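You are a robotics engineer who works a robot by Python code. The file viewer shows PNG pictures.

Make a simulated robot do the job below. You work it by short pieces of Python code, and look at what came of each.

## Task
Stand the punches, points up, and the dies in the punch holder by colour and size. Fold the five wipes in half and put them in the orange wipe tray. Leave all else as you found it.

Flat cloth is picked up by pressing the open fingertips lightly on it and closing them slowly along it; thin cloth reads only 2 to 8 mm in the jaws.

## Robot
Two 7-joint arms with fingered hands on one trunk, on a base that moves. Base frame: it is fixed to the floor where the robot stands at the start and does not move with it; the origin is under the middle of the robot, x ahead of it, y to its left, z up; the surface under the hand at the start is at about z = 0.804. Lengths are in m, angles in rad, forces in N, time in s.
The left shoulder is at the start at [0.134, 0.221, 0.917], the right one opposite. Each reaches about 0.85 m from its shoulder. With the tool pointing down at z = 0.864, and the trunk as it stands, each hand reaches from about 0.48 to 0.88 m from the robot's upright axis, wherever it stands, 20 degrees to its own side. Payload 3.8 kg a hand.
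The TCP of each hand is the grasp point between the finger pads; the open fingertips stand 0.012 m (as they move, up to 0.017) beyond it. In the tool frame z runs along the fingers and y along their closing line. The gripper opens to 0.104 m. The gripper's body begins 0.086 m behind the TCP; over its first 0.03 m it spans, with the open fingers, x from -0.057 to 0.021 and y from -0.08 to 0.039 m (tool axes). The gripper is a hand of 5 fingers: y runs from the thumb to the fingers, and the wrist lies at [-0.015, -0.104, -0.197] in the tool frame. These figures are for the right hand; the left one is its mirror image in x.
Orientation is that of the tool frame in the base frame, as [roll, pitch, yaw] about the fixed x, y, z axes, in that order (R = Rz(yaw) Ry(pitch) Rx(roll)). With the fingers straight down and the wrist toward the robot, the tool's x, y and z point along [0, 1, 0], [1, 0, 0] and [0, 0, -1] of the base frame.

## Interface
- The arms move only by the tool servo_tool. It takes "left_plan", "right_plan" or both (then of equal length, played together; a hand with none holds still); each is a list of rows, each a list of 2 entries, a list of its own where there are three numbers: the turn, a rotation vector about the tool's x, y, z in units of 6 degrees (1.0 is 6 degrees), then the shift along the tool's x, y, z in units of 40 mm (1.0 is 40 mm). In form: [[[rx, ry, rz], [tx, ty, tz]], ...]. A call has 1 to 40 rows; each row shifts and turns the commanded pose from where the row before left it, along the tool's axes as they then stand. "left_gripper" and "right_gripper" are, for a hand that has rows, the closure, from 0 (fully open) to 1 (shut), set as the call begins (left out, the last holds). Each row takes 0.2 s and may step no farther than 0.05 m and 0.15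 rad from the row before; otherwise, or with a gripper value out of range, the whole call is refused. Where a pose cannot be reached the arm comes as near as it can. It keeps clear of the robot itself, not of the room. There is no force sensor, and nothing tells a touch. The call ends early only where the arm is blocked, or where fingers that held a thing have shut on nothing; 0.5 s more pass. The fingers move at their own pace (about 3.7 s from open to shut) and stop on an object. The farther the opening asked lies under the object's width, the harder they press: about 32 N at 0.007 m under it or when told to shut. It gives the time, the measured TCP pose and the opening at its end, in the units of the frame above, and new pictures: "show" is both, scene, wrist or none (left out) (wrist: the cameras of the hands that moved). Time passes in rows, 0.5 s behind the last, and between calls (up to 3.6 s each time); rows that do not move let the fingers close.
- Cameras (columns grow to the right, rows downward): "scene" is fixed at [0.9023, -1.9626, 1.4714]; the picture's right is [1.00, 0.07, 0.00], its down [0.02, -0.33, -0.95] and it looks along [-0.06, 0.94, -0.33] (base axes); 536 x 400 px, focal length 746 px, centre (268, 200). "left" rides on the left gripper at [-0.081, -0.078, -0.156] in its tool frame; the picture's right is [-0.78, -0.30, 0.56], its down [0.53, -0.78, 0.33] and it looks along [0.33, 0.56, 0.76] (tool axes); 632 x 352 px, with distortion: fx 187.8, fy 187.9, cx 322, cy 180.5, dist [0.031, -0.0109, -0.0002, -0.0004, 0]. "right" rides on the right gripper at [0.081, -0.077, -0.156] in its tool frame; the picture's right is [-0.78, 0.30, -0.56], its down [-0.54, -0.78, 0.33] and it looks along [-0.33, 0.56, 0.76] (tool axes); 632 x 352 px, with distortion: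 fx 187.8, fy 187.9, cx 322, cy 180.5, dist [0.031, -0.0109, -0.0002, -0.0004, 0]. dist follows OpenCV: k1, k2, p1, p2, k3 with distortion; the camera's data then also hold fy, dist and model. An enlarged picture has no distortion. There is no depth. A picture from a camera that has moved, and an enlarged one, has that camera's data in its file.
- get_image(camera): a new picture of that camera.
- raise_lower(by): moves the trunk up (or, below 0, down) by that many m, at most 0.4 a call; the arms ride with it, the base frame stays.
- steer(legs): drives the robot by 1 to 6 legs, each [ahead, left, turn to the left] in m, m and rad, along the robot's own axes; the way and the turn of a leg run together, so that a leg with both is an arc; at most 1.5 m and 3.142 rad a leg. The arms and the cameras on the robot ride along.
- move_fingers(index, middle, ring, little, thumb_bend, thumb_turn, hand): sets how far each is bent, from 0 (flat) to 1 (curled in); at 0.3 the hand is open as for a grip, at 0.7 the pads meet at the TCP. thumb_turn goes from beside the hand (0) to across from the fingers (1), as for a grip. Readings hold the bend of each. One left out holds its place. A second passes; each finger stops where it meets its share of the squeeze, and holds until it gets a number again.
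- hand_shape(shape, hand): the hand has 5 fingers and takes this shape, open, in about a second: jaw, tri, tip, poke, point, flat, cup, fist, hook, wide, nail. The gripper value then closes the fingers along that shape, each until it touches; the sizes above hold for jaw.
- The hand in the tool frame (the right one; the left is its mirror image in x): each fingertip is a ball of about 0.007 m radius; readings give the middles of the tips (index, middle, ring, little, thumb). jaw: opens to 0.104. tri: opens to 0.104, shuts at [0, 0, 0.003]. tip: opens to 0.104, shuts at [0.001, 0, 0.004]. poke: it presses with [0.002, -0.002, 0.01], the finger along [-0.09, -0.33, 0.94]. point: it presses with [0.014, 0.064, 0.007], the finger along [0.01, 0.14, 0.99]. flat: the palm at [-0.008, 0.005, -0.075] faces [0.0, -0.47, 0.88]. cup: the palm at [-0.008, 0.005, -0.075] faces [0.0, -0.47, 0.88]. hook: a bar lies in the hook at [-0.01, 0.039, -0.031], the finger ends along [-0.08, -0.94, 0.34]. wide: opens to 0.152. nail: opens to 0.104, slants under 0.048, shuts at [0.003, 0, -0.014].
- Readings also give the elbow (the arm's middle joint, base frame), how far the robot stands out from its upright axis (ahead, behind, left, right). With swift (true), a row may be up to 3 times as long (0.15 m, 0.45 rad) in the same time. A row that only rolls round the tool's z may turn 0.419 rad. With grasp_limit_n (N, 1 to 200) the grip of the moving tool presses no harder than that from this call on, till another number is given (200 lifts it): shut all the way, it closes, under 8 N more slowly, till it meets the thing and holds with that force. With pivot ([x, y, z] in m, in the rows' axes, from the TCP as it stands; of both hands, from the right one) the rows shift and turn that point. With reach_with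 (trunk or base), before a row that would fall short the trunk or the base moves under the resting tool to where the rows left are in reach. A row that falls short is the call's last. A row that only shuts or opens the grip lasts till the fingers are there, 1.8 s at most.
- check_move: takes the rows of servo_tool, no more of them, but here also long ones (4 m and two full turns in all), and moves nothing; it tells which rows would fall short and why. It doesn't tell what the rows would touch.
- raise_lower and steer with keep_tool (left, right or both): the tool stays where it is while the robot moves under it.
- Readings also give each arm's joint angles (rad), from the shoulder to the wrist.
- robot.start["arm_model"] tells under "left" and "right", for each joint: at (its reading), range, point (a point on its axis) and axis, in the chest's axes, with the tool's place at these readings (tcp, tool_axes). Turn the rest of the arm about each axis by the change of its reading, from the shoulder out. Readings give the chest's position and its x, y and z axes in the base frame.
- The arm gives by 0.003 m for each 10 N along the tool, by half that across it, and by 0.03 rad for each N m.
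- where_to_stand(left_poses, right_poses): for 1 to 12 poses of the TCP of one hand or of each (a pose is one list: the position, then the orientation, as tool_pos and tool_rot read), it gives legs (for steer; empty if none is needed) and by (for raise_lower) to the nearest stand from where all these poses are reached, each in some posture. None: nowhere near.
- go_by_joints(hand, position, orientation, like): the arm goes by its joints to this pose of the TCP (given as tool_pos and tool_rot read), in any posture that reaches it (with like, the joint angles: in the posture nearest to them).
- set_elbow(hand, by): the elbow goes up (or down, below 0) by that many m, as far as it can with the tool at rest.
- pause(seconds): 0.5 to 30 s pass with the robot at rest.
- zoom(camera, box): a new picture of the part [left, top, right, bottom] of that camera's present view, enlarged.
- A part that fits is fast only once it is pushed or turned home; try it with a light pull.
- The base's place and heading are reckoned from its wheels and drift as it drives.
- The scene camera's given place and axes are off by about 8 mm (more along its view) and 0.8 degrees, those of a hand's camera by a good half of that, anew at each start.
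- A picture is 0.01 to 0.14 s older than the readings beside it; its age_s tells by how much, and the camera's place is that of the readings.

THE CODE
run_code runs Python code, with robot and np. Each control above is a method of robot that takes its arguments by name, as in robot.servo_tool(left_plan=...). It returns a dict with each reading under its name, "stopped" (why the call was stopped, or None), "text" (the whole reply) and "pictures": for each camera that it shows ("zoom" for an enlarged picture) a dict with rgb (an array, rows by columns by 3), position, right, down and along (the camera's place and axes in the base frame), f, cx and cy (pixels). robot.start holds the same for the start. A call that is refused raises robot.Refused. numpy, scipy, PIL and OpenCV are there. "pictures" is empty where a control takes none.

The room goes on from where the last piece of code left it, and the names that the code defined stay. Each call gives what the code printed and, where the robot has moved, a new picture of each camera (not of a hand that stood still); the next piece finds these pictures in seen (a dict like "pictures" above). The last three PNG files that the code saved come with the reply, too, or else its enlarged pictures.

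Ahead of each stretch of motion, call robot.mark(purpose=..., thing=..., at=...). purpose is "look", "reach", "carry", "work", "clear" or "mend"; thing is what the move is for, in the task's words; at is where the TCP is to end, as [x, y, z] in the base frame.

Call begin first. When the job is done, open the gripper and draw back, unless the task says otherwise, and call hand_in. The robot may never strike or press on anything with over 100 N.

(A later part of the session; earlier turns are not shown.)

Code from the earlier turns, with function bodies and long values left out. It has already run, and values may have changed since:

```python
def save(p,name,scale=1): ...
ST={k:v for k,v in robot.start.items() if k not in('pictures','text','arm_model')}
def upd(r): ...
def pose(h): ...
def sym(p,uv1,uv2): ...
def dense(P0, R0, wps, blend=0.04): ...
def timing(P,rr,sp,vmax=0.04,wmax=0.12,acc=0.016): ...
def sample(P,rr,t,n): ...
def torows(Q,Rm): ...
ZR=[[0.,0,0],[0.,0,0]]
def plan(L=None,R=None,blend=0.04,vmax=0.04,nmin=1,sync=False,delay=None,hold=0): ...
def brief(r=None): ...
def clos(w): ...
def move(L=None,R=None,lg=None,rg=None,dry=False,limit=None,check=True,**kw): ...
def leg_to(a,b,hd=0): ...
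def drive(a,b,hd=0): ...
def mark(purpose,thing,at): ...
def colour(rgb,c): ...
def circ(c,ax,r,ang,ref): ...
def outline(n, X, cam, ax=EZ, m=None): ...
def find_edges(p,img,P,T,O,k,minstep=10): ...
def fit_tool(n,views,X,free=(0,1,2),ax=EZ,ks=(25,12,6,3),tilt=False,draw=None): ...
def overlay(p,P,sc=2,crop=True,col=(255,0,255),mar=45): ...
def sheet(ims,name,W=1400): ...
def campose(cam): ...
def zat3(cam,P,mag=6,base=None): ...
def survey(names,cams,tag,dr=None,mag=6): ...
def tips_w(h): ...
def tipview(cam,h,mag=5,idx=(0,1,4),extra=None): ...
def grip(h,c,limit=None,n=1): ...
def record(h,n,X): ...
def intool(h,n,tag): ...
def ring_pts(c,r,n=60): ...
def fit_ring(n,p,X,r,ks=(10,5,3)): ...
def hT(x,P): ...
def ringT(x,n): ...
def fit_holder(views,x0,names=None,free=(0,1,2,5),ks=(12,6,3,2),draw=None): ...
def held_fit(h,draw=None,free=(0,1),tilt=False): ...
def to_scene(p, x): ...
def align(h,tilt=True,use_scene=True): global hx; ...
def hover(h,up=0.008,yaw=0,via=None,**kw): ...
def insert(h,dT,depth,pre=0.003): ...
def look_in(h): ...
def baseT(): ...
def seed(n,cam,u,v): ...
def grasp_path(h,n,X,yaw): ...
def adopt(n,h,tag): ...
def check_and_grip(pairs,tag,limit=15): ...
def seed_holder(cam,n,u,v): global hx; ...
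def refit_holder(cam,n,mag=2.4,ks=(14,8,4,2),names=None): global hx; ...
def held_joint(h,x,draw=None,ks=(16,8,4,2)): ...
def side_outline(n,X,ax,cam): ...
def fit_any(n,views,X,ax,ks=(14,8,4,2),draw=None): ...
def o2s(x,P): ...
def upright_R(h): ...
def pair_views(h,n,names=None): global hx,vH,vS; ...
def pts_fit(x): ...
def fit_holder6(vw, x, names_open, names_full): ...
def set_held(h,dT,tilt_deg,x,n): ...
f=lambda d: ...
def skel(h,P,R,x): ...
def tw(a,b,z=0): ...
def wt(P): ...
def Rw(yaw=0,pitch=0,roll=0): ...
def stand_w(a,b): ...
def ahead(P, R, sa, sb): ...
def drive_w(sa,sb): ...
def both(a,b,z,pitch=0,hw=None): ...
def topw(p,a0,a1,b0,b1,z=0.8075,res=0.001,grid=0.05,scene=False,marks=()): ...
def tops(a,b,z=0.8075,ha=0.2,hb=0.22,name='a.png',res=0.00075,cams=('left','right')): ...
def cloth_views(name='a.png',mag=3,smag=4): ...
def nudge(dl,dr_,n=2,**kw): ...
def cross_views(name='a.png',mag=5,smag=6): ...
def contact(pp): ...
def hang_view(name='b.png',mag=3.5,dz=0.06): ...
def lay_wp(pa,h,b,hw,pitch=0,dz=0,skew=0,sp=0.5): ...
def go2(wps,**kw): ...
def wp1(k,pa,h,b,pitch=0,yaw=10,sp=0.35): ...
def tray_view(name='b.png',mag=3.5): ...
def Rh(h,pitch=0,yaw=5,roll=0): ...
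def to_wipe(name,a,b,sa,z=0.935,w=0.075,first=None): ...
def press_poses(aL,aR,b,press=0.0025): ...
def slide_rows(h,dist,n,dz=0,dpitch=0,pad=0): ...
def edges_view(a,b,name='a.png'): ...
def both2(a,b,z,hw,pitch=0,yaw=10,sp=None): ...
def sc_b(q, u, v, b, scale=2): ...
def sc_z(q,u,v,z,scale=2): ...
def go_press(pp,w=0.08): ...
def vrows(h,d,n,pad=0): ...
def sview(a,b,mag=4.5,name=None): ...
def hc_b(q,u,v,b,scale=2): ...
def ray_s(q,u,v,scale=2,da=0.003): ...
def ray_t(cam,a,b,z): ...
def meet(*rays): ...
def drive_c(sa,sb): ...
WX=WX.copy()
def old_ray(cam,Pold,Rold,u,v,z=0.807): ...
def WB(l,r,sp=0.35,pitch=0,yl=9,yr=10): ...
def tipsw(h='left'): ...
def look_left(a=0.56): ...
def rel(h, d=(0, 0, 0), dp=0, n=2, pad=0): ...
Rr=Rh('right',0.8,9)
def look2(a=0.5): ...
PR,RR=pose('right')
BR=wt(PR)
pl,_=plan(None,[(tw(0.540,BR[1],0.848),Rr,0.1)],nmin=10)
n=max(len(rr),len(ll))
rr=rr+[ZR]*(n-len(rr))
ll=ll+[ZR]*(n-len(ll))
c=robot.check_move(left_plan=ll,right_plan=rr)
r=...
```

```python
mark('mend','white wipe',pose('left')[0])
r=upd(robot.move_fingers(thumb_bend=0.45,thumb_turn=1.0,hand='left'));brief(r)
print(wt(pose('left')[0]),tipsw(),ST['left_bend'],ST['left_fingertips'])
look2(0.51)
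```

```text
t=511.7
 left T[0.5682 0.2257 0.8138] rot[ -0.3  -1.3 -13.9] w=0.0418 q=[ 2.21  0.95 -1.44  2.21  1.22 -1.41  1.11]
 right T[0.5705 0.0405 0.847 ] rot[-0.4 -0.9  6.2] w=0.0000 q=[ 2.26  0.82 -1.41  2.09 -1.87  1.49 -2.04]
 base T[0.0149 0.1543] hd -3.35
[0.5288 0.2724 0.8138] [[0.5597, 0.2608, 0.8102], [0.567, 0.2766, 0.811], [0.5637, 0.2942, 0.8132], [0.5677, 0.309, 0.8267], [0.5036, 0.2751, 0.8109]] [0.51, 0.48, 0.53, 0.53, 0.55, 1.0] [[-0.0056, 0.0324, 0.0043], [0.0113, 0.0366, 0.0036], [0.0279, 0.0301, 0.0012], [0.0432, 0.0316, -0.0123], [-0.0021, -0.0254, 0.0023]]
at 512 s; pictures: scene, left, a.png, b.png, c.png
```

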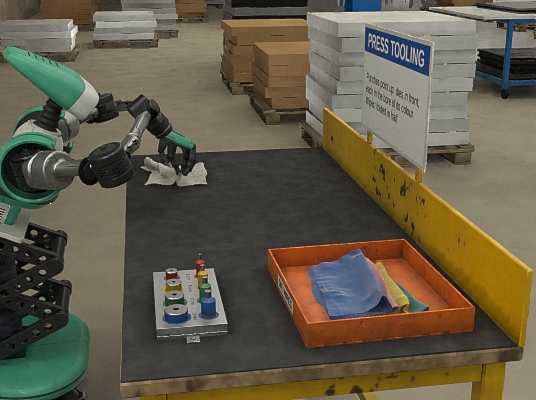

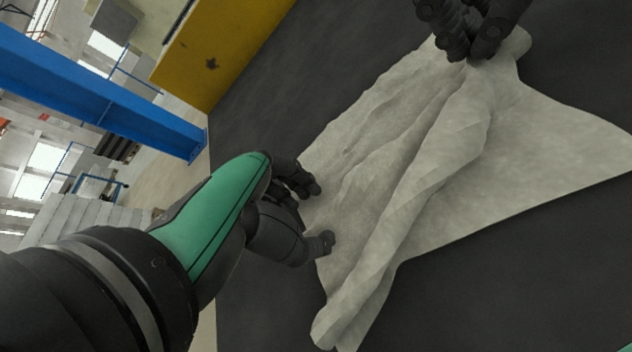

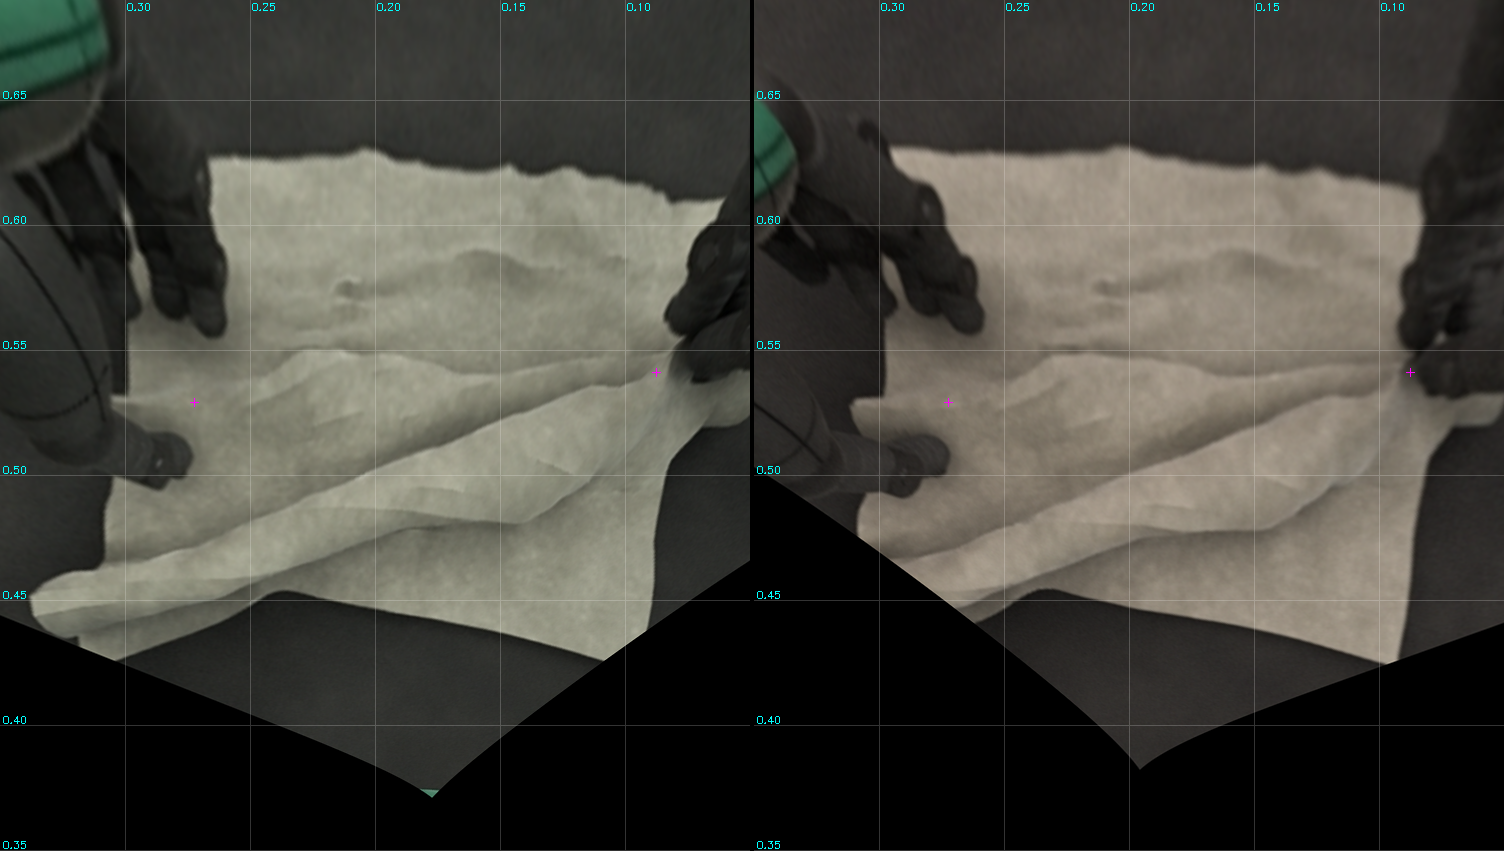

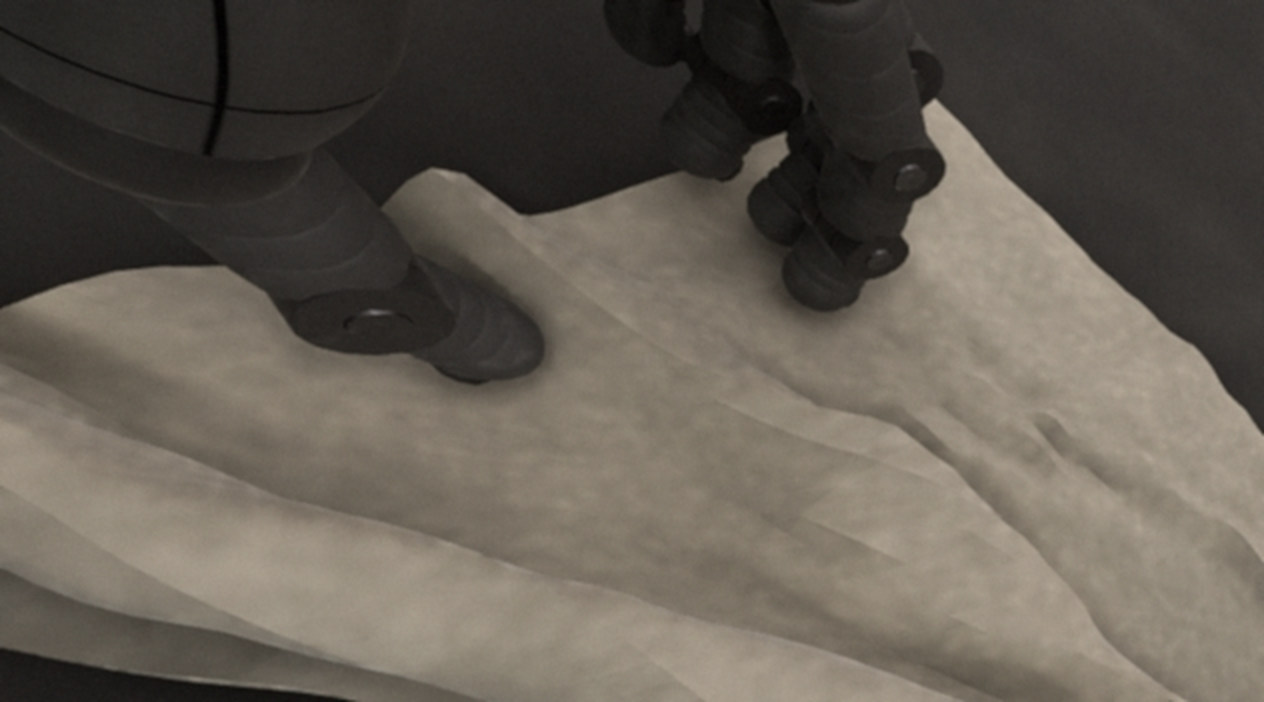

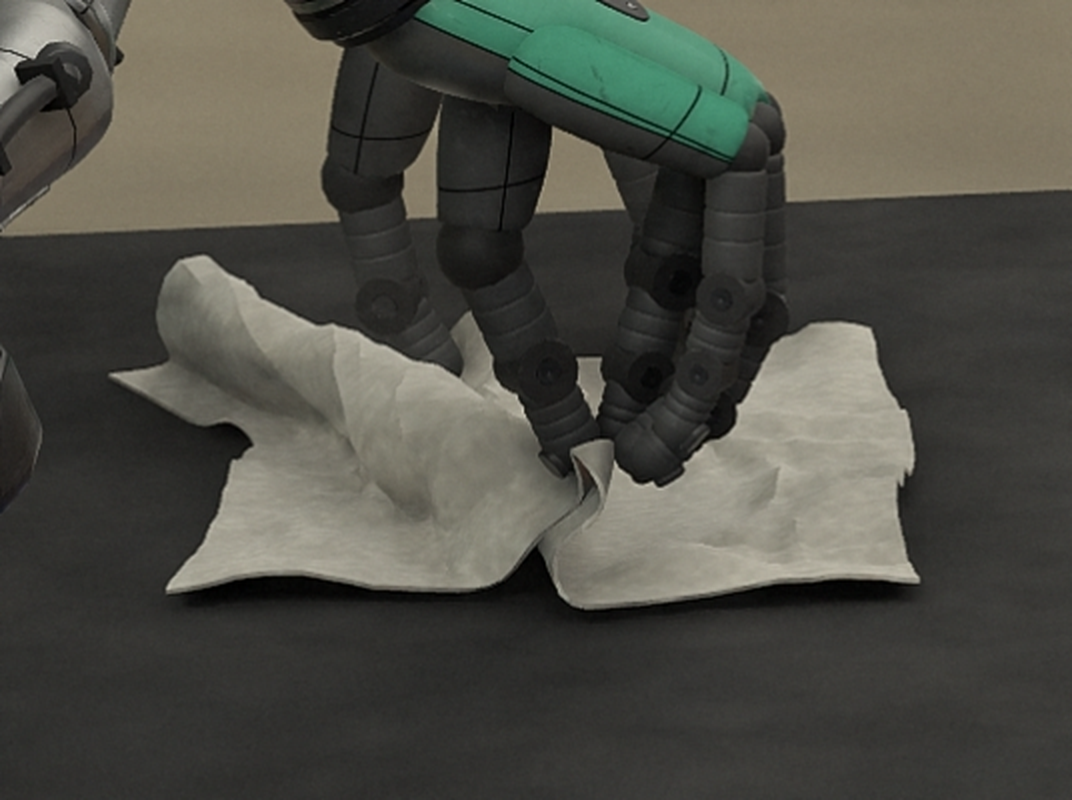

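```python
Rl=Rh('left',0.5,11)
Pg=tw(0.4995,0.277,0.8120)
mark('reach','white wipe',Pg)
r=upd(robot.servo_tool(left_plan=rel('left',(0,0,0.020),-0.8,3),grasp_limit_n=200));brief(r)
r=move(L=[(tw(0.4995,0.277,0.831),Rl,0.12)],lg=clos(0.042),hold=1)
print(wt(pose('left')[0]),tipsw(),ST['left_bend'],ST['left_fingertips'])
look2(0.50)
```

```text
t=512.8
 left T[0.5653 0.2266 0.8288] rot[ -0.2   0.  -14.2] w=0.0572 q=[ 2.23  0.93 -1.41  2.18  1.28 -1.45  1.08]
 right T[0.5705 0.0409 0.8473] rot[-0.4 -0.9  6.2] w=0.0000 q=[ 2.26  0.82 -1.4   2.09 -1.87  1.49 -2.04]
 base T[0.0147 0.1544] hd -3.35
7 rows t=514.4
 left T[0.5394 0.2317 0.8308] rot[  0.2  -0.8 -14.2] w=0.0425 q=[ 2.23  0.98 -1.39  2.28  1.29 -1.48  1.13]
 right T[0.5705 0.0409 0.8471] rot[-0.4 -0.9  6.2] w=0.0000 q=[ 2.26  0.82 -1.4   2.09 -1.87  1.49 -2.04]
 base T[0.0148 0.1543] hd -3.35
[0.4998 0.2768 0.8308] [[0.5264, 0.2655, 0.827], [0.5295, 0.2823, 0.827], [0.5333, 0.2991, 0.8305], [0.5386, 0.3138, 0.8433], [0.4712, 0.2824, 0.8272]] [0.54, 0.54, 0.53, 0.54, 0.53, 1.0] [[-0.006, 0.0283, 0.0041], [0.011, 0.0281, 0.0042], [0.0283, 0.0286, 0.0008], [0.0438, 0.0312, -0.0119], [-0.0001, -0.0291, 0.0032]]
at 514 s; pictures: scene, left, a.png, b.png, c.png
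```

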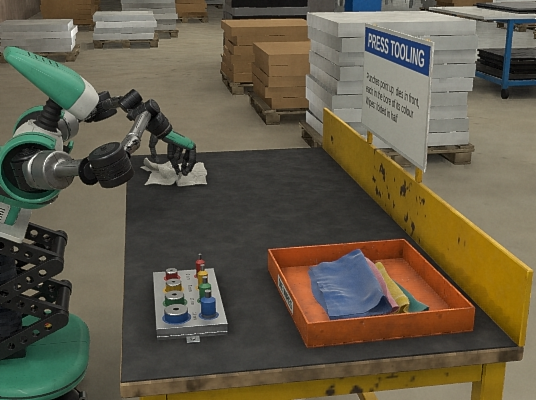

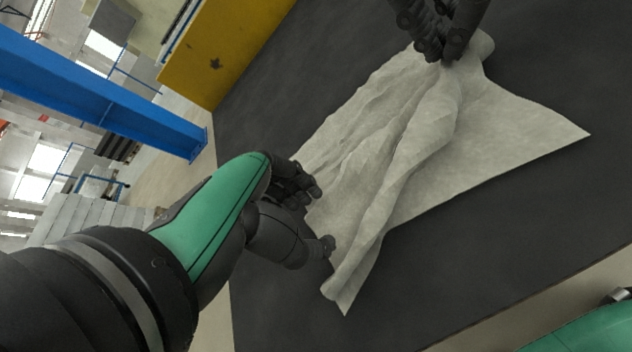

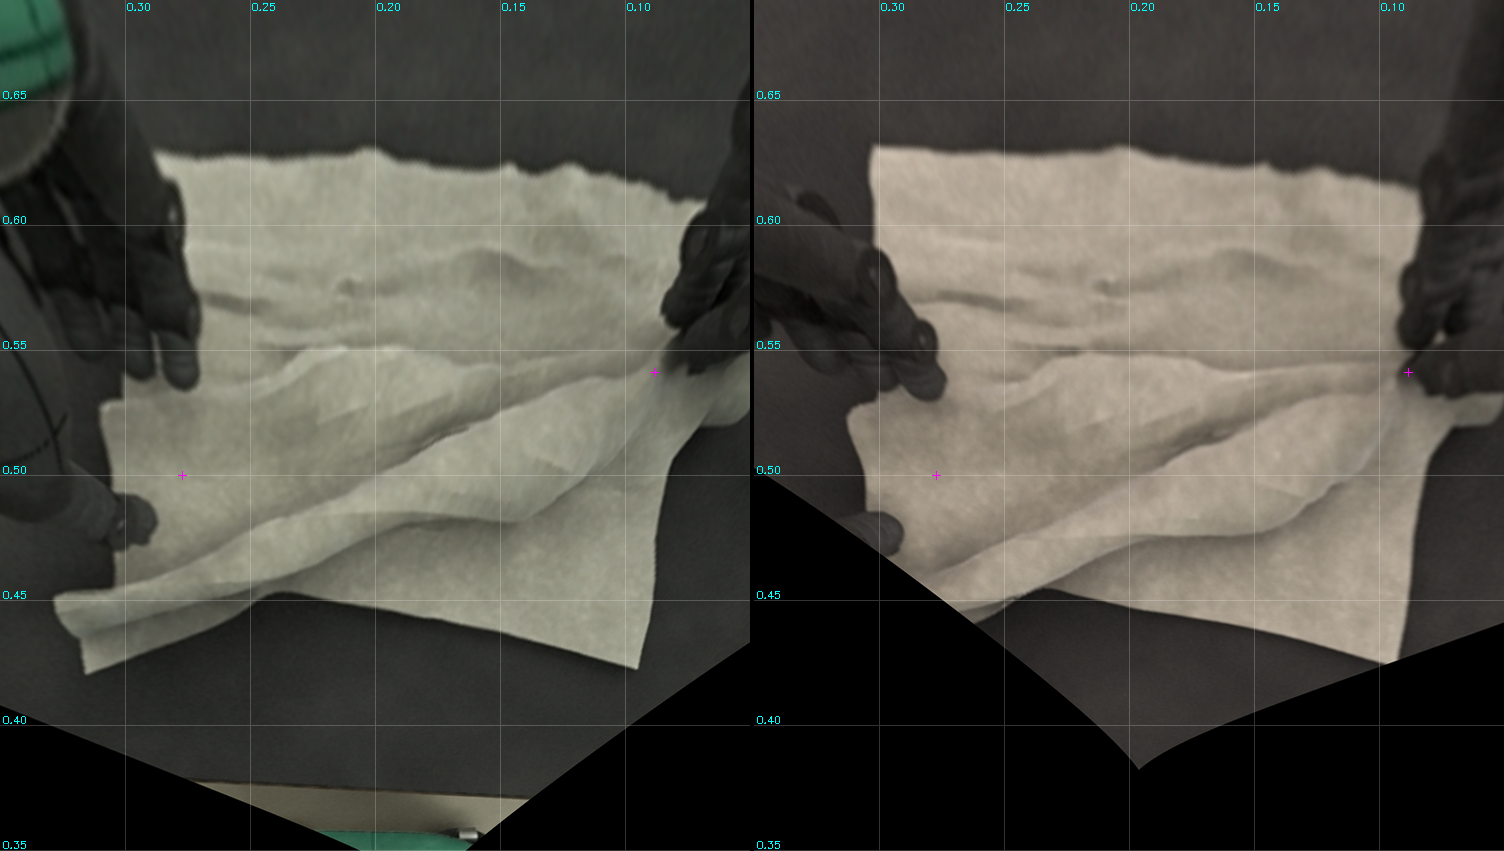

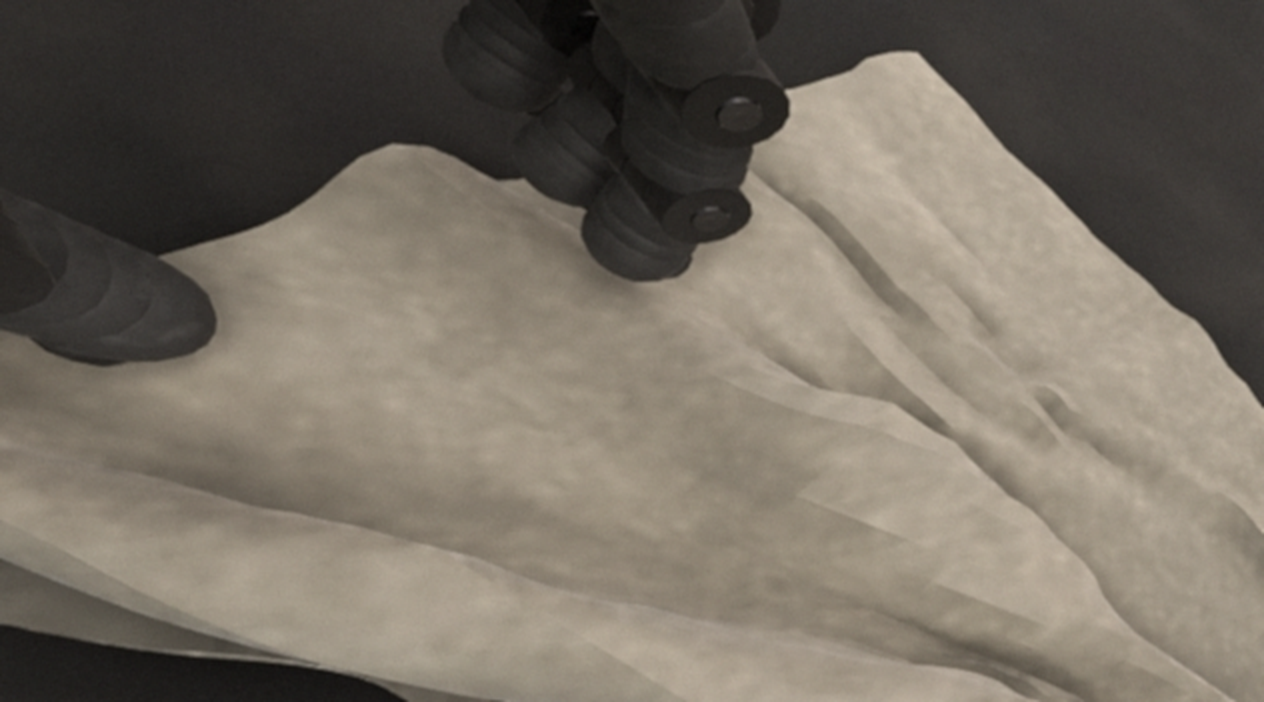

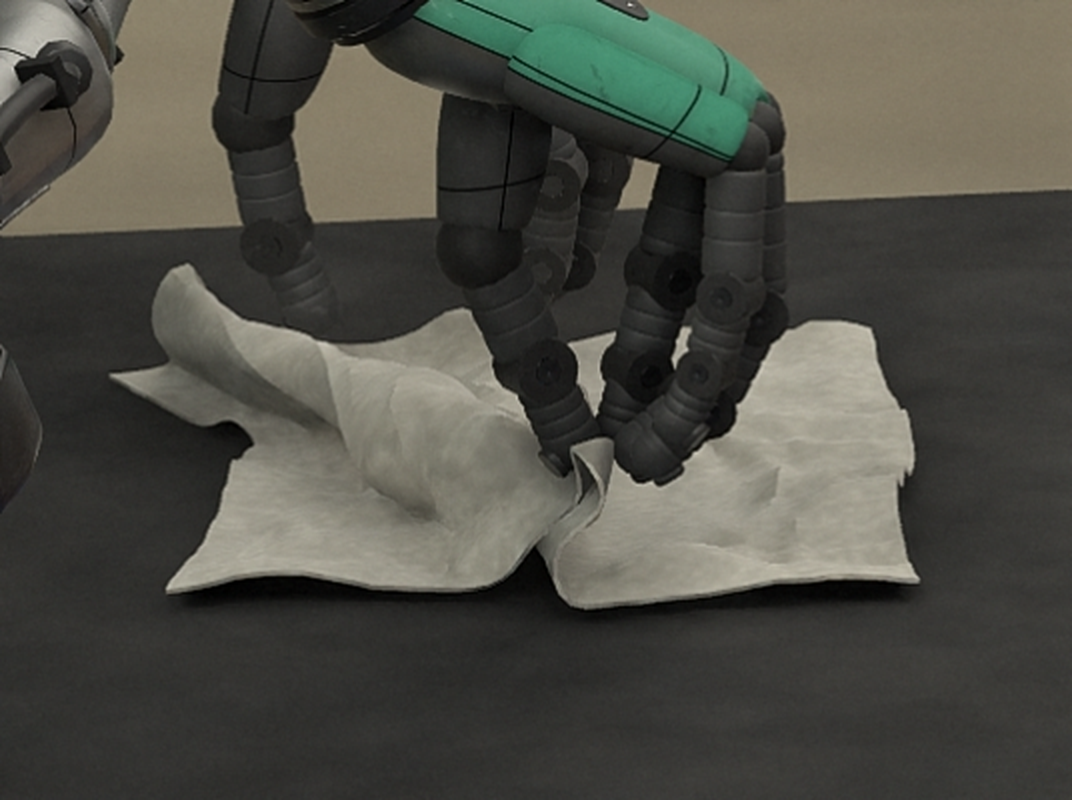

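```python
Pg=tw(0.499,0.277,0.8118)
r=move(L=[(Pg,Rl,0.08)],lg=clos(0.051),hold=1)
print('off aim',((wt(pose('left')[0])-wt(Pg))*1000).round(1),tipsw(),ST['left_bend'],ST['left_fingertips'])
t=np.array(tipsw())
if not r.get('stopped') and max(t[0,2],t[1,2],t[4,2])<0.8135:
    r=upd(robot.servo_tool(left_plan=[ZR]*7,left_gripper=clos(0.014)));brief(r)
    print('off aim',((wt(pose('left')[0])-wt(Pg))*1000).round(1),tipsw(),ST['left_bend'],ST['left_fingertips'])
look2(0.50)
```

```text
8 rows t=516.1
 left T[0.5389 0.2322 0.8142] rot[  0.2  -0.6 -14.1] w=0.0508 q=[ 2.2   0.99 -1.41  2.3   1.24 -1.46  1.14]
 right T[0.5701 0.041  0.8475] rot[-0.4 -0.9  6.2] w=0.0000 q=[ 2.26  0.82 -1.41  2.09 -1.87  1.49 -2.04]
 base T[0.0148 0.1543] hd -3.35
off aim [0.2 0.4 2.4] [[0.5301, 0.265, 0.8108], [0.5332, 0.2816, 0.8112], [0.5358, 0.2984, 0.8142], [0.5413, 0.3128, 0.8267], [0.4655, 0.2839, 0.8111]] [0.51, 0.51, 0.5, 0.51, 0.5, 1.0] [[-0.0063, 0.0326, 0.0037], [0.0106, 0.0325, 0.0034], [0.0276, 0.0319, 0.0004], [0.0429, 0.0347, -0.012], [0.0, -0.0344, 0.0027]]
t=518.7
 left T[0.5403 0.2322 0.8139] rot[  0.1  -0.9 -14.1] w=0.0054 q=[ 2.2   0.99 -1.41  2.31  1.24 -1.46  1.15]
 right T[0.5705 0.041  0.8471] rot[-0.4 -0.9  6.2] w=0.0000 q=[ 2.26  0.82 -1.41  2.09 -1.87  1.49 -2.04]
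 base T[0.0148 0.1543] hd -3.35
off aim [1.7 0.4 2.1] [[0.5065, 0.2697, 0.8094], [0.5101, 0.2869, 0.8098], [0.5081, 0.3043, 0.8141], [0.5119, 0.3197, 0.8257], [0.4902, 0.2793, 0.812]] [0.7, 0.7, 0.71, 0.71, 0.66, 1.0] [[-0.0065, 0.0071, 0.0046], [0.0111, 0.0074, 0.0042], [0.0278, 0.0022, -0.0001], [0.0437, 0.0032, -0.0116], [-0.0001, -0.0107, 0.0017]]
at 519 s; pictures: scene, left, a.png, b.png, c.png
```

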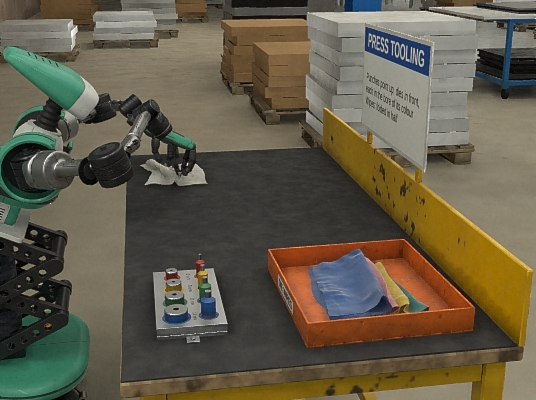

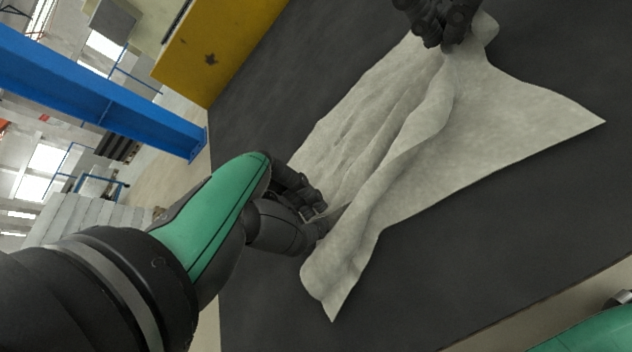

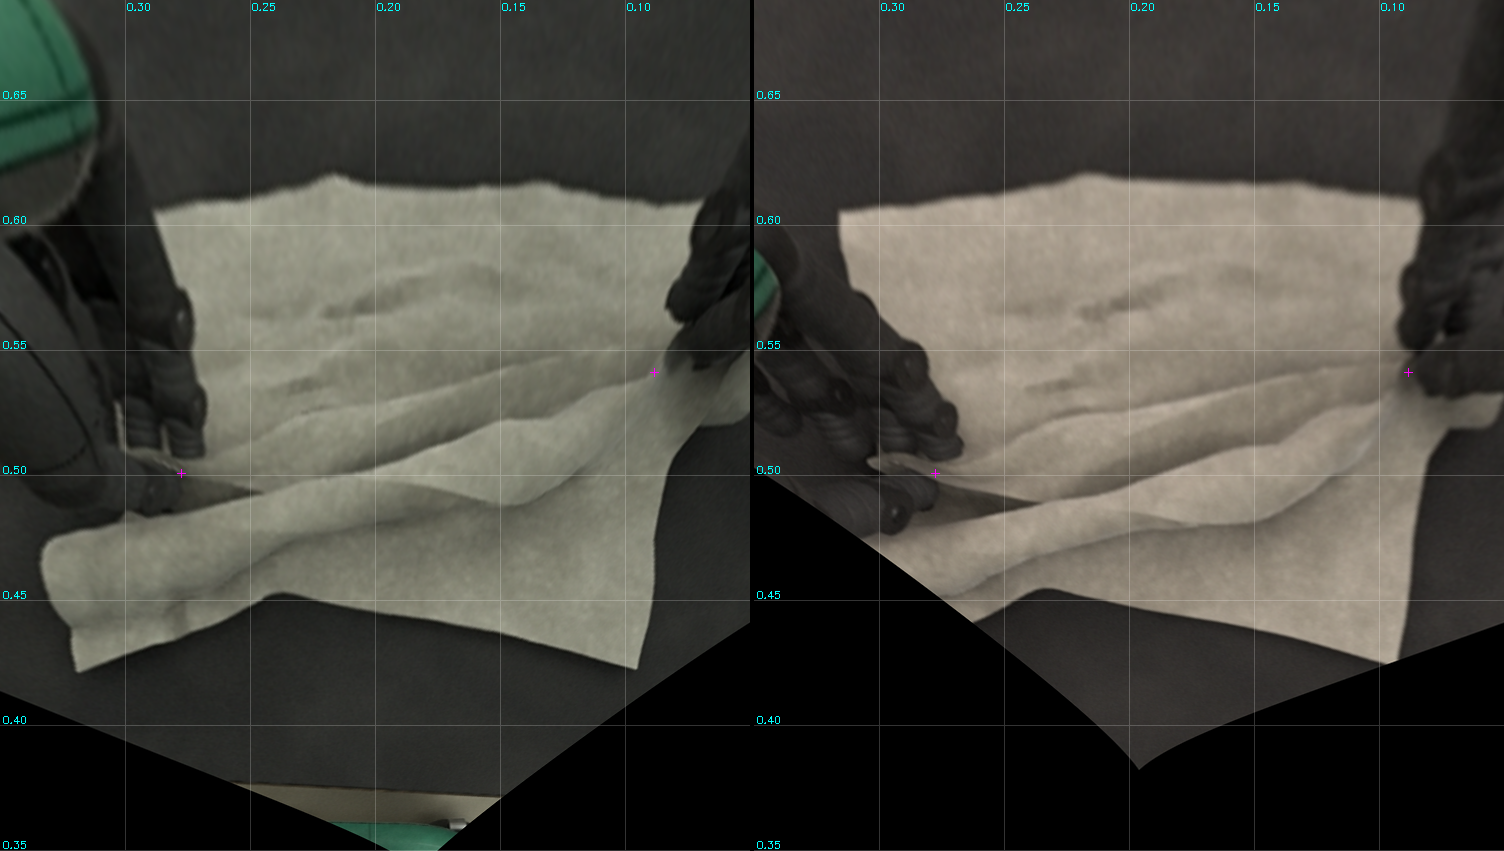

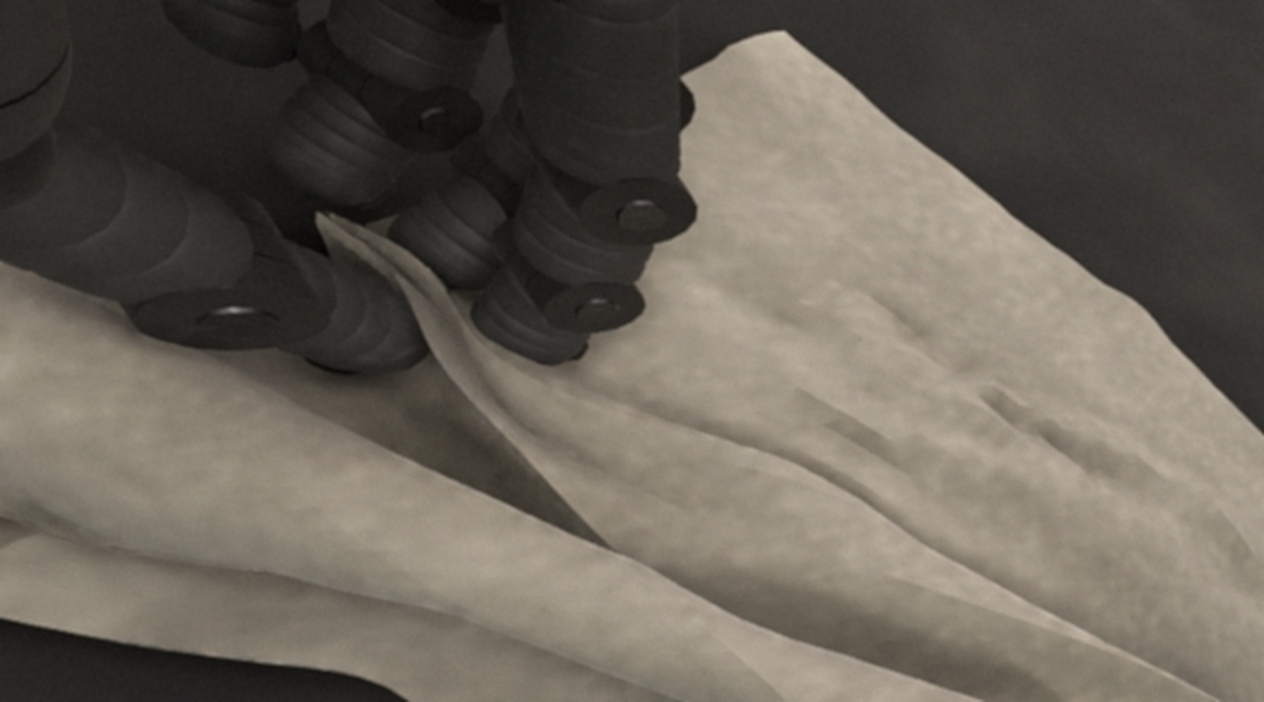

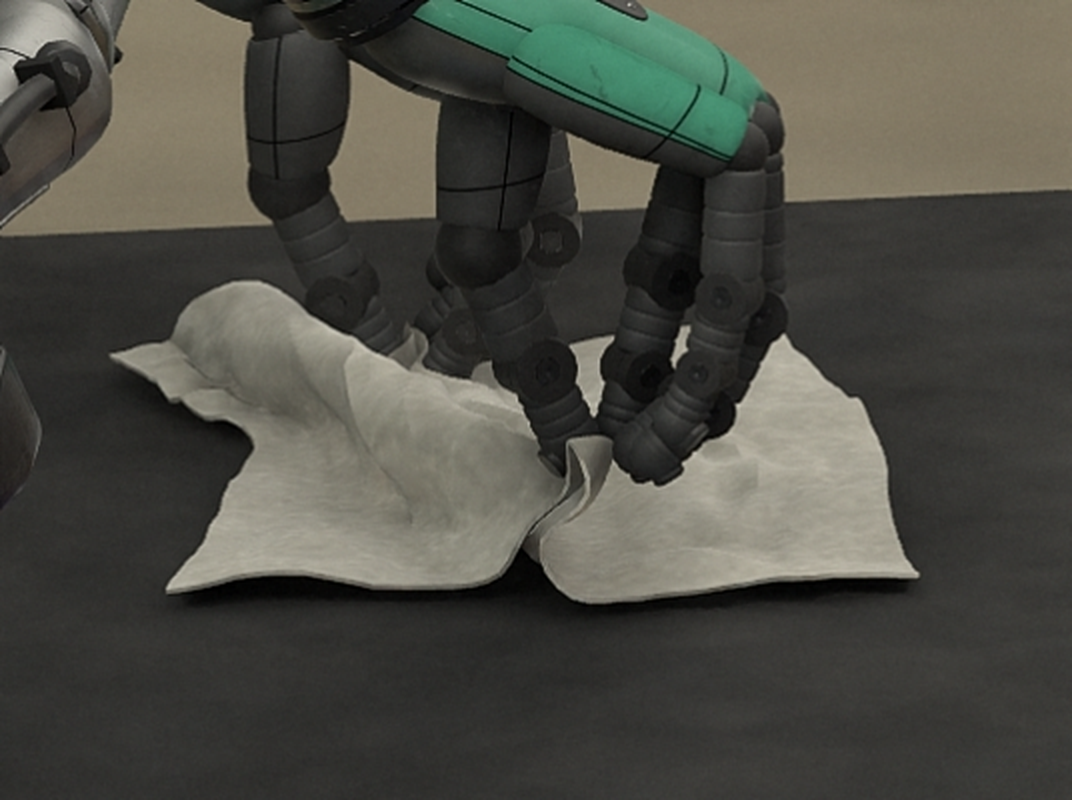

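```python
r=upd(robot.servo_tool(left_plan=[ZR]*4,left_gripper=1.0,grasp_limit_n=20));brief(r)
print(tipsw(),ST['left_bend'],ST['left_fingertips'])
if not r.get('stopped'):
    mark('carry','white wipe',tw(0.51,0.275,0.855))
    r=upd(robot.servo_tool(left_plan=rel('left',(0,-0.001,0.008),0,2)+rel('left',(0.008,-0.002,0.032),0,5)));brief(r)
    print(wt(pose('left')[0]),ST['left_bend'],ST['left_fingertips'])
tops(0.52,0.2,z=0.8075,ha=0.17,hb=0.15,res=0.0004,name='a.png')
qb=zat3('right',pose('left')[0]-[0,0,0.01],2.5);save(qb,'b.png',2)
q3=zat3('scene',o2s(WX,tw(0.51,0.2,0.83))[0],6);save(q3,'c.png',2)
```

```text
t=520.2
 left T[0.5407 0.2331 0.8142] rot[  0.   -0.8 -13.9] w=0.0000 q=[ 2.2   0.99 -1.4   2.3   1.24 -1.46  1.15]
 right T[0.5706 0.0412 0.8471] rot[-0.4 -0.9  6.2] w=0.0000 q=[ 2.26  0.82 -1.41  2.09 -1.87  1.49 -2.04]
 base T[0.0148 0.1544] hd -3.35
[[0.5041, 0.268, 0.81], [0.5071, 0.2898, 0.8111], [0.5059, 0.3065, 0.8141], [0.5108, 0.3199, 0.8262], [0.4933, 0.2788, 0.8112]] [0.7, 0.71, 0.72, 0.72, 0.68, 1.0] [[-0.0096, 0.005, 0.0042], [0.0124, 0.0038, 0.0032], [0.0286, -0.0004, 0.0002], [0.0427, 0.002, -0.0119], [-0.001, -0.0076, 0.0029]]
t=522.0
 left T[0.5461 0.2288 0.8513] rot[  0.2  -0.5 -14.1] w=0.0000 q=[ 2.26  0.94 -1.36  2.23  1.33 -1.51  1.1 ]
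 right T[0.5705 0.0409 0.8472] rot[-0.4 -0.9  6.2] w=0.0000 q=[ 2.26  0.82 -1.41  2.09 -1.87  1.48 -2.04]
 base T[0.0148 0.1543] hd -3.35
[0.5066 0.2744 0.8513] [0.7, 0.71, 0.72, 0.72, 0.68, 1.0] [[-0.0096, 0.005, 0.0042], [0.0124, 0.0038, 0.0032], [0.0286, -0.0004, 0.0002], [0.0427, 0.002, -0.0119], [-0.001, -0.0076, 0.0029]]
at 522 s; pictures: scene, left, a.png, b.png, c.png
```

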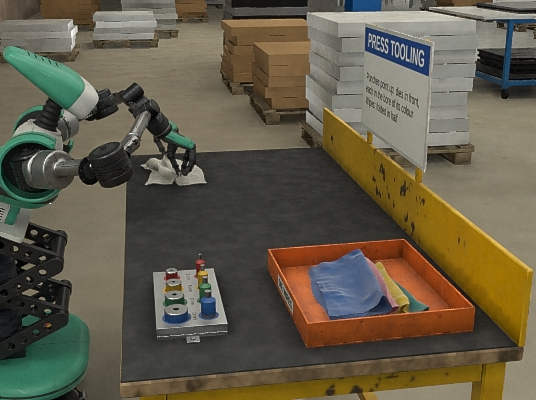

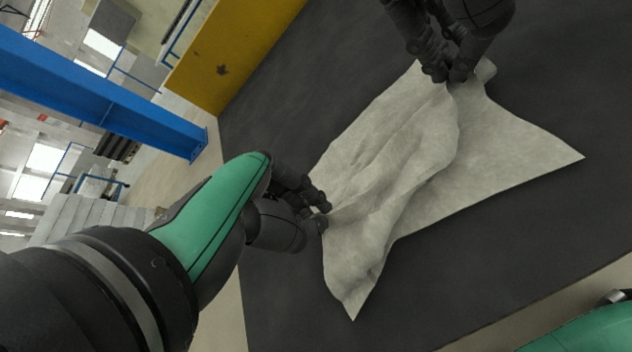

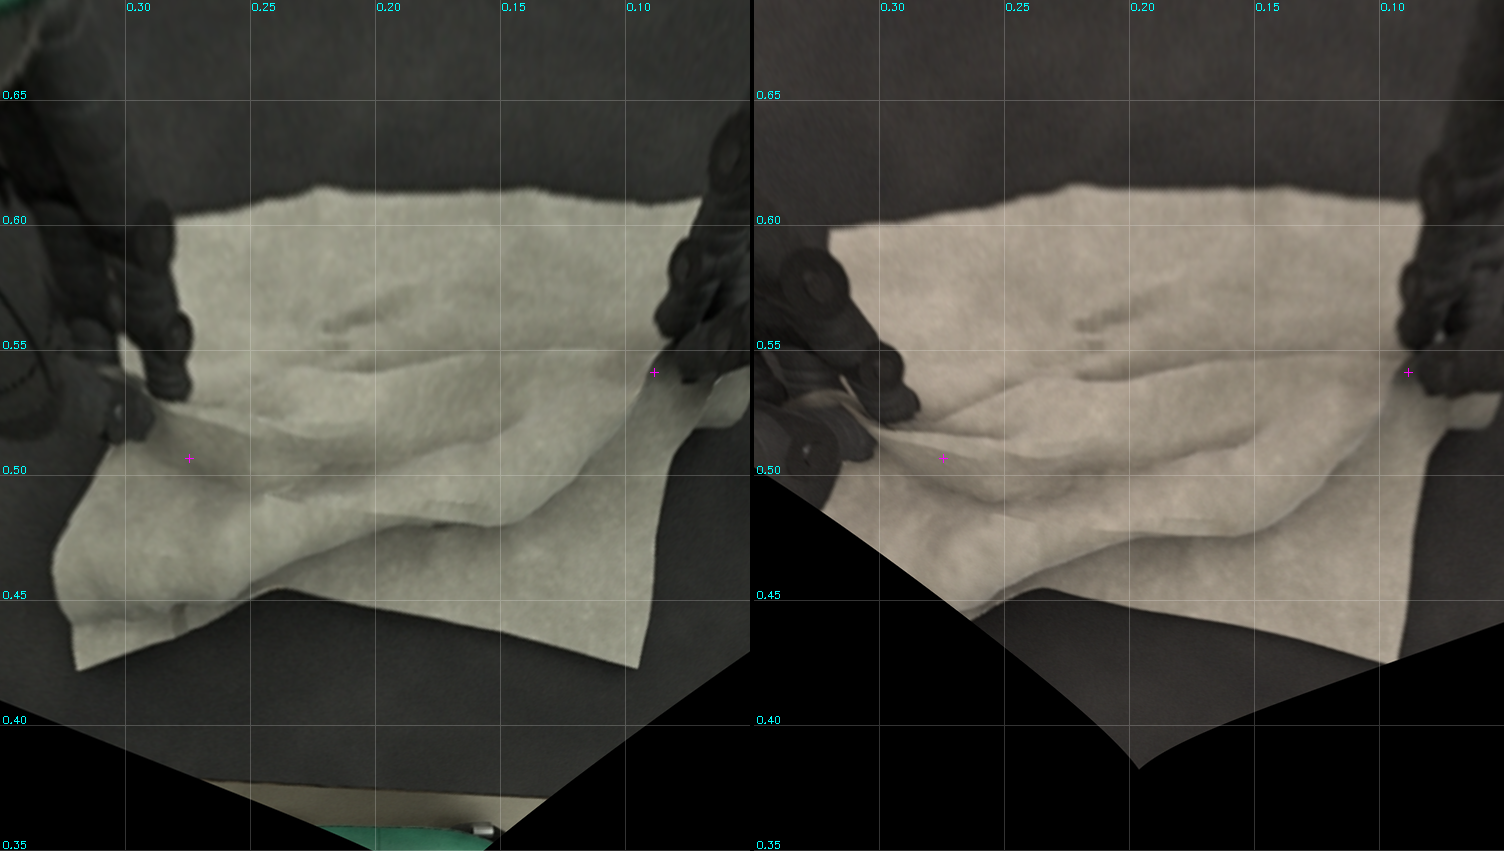

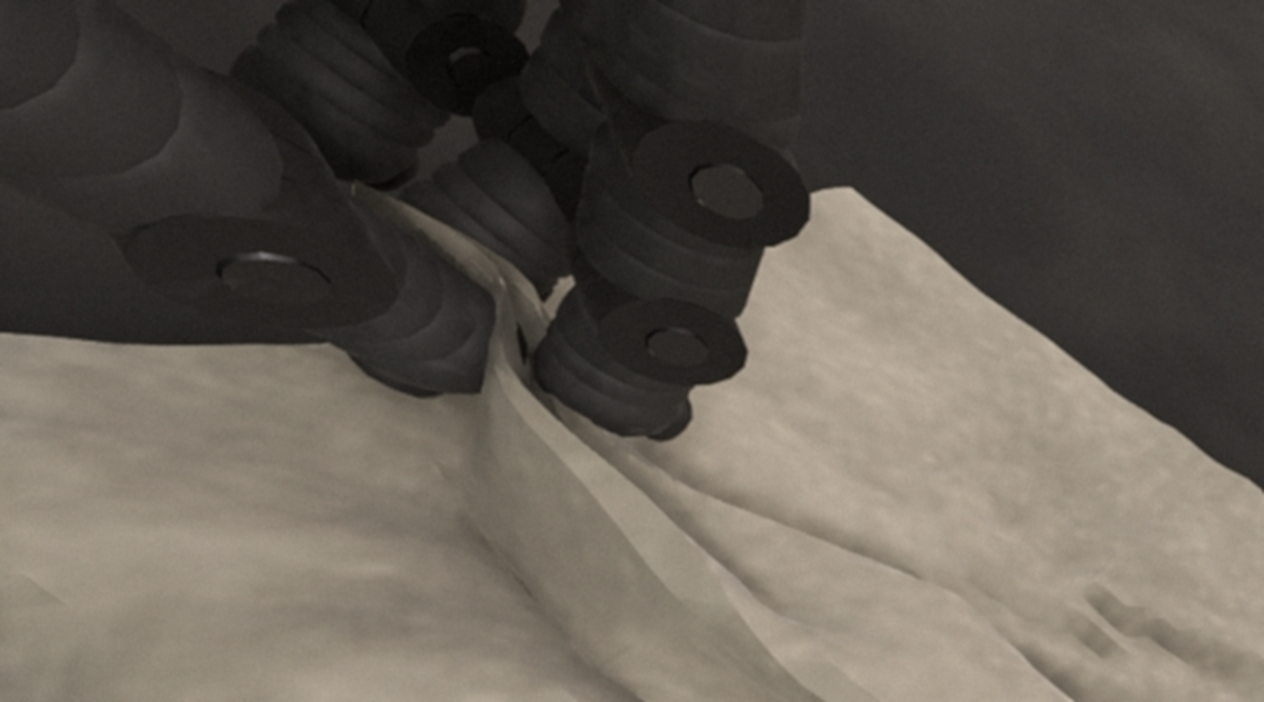

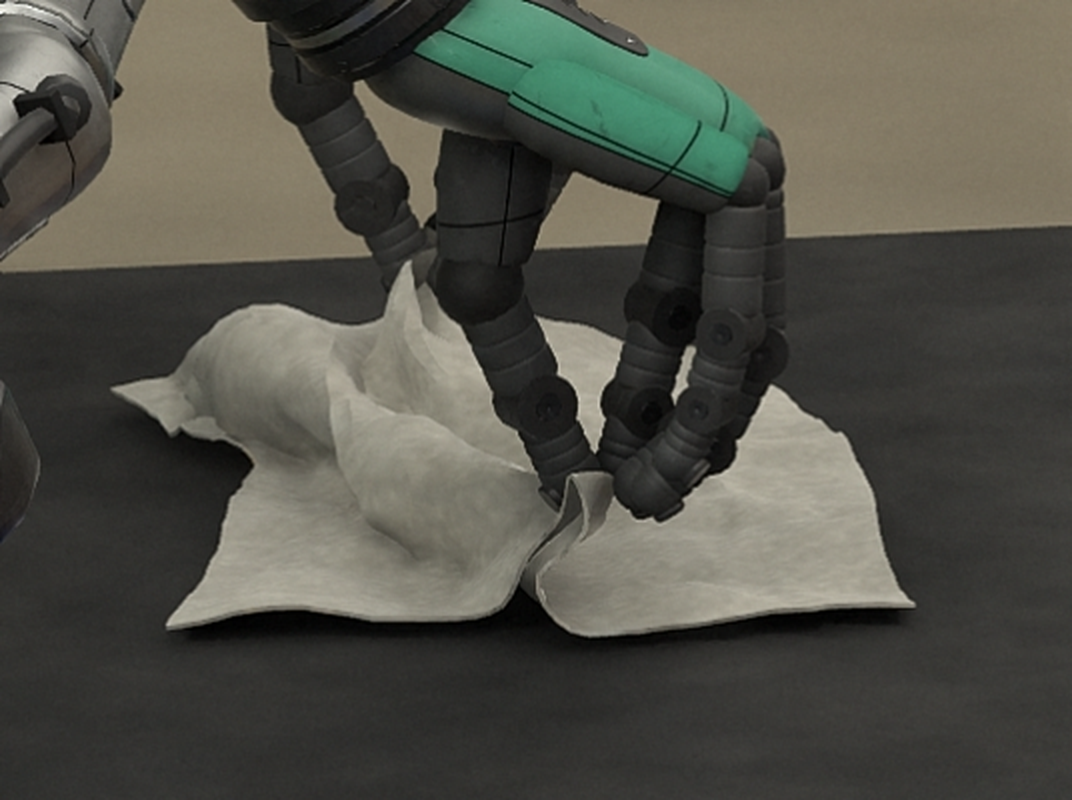

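```python
Rl=Rh('left',0,11);Rr=Rh('right',0,9)
bc=0.178;hs=0.098
def W2(a,z,sp,bc=bc,hs=hs): return {'left':(tw(a+0.002,bc+hs,z-0.003),Rl,sp),'right':(tw(a+0.008,bc-hs,z),Rr,sp)}
mark('carry','white wipe',tw(0.66,bc,1.03))
r=go2([W2(0.545,0.91,0.3),W2(0.60,1.0,0.5),W2(0.66,1.03,0.5)],blend=0.03,hold=2)
print(ST['left_fingertips'],ST['right_fingertips'])
q=hang_view('b.png',mag=5,dz=0.06)
cross_views('a.png')
```

```text
18 rows t=527.1
 left T[0.7017 0.2232 1.027 ] rot[ -0.   -0.1 -13.8] w=0.0000 q=[ 2.49  0.46 -1.31  1.18  1.44 -1.6   0.55]
 right T[0.6962 0.0255 1.0305] rot[0.2 0.1 5.8] w=0.0000 q=[ 2.5   0.39 -1.32  1.1  -1.71  1.6  -2.58]
 base T[0.0148 0.1543] hd -3.35
[[-0.0096, 0.005, 0.0042], [0.0124, 0.0038, 0.0032], [0.0286, -0.0004, 0.0002], [0.0427, 0.002, -0.0119], [-0.001, -0.0076, 0.0029]] [[0.0067, -0.0003, 0.0028], [-0.0089, -0.0005, 0.004], [-0.0271, 0.0002, 0.0], [-0.0431, 0.0013, -0.0122], [0.002, -0.0152, 0.0021]]
at 528 s; pictures: scene, right, left, b.png, a.png
```

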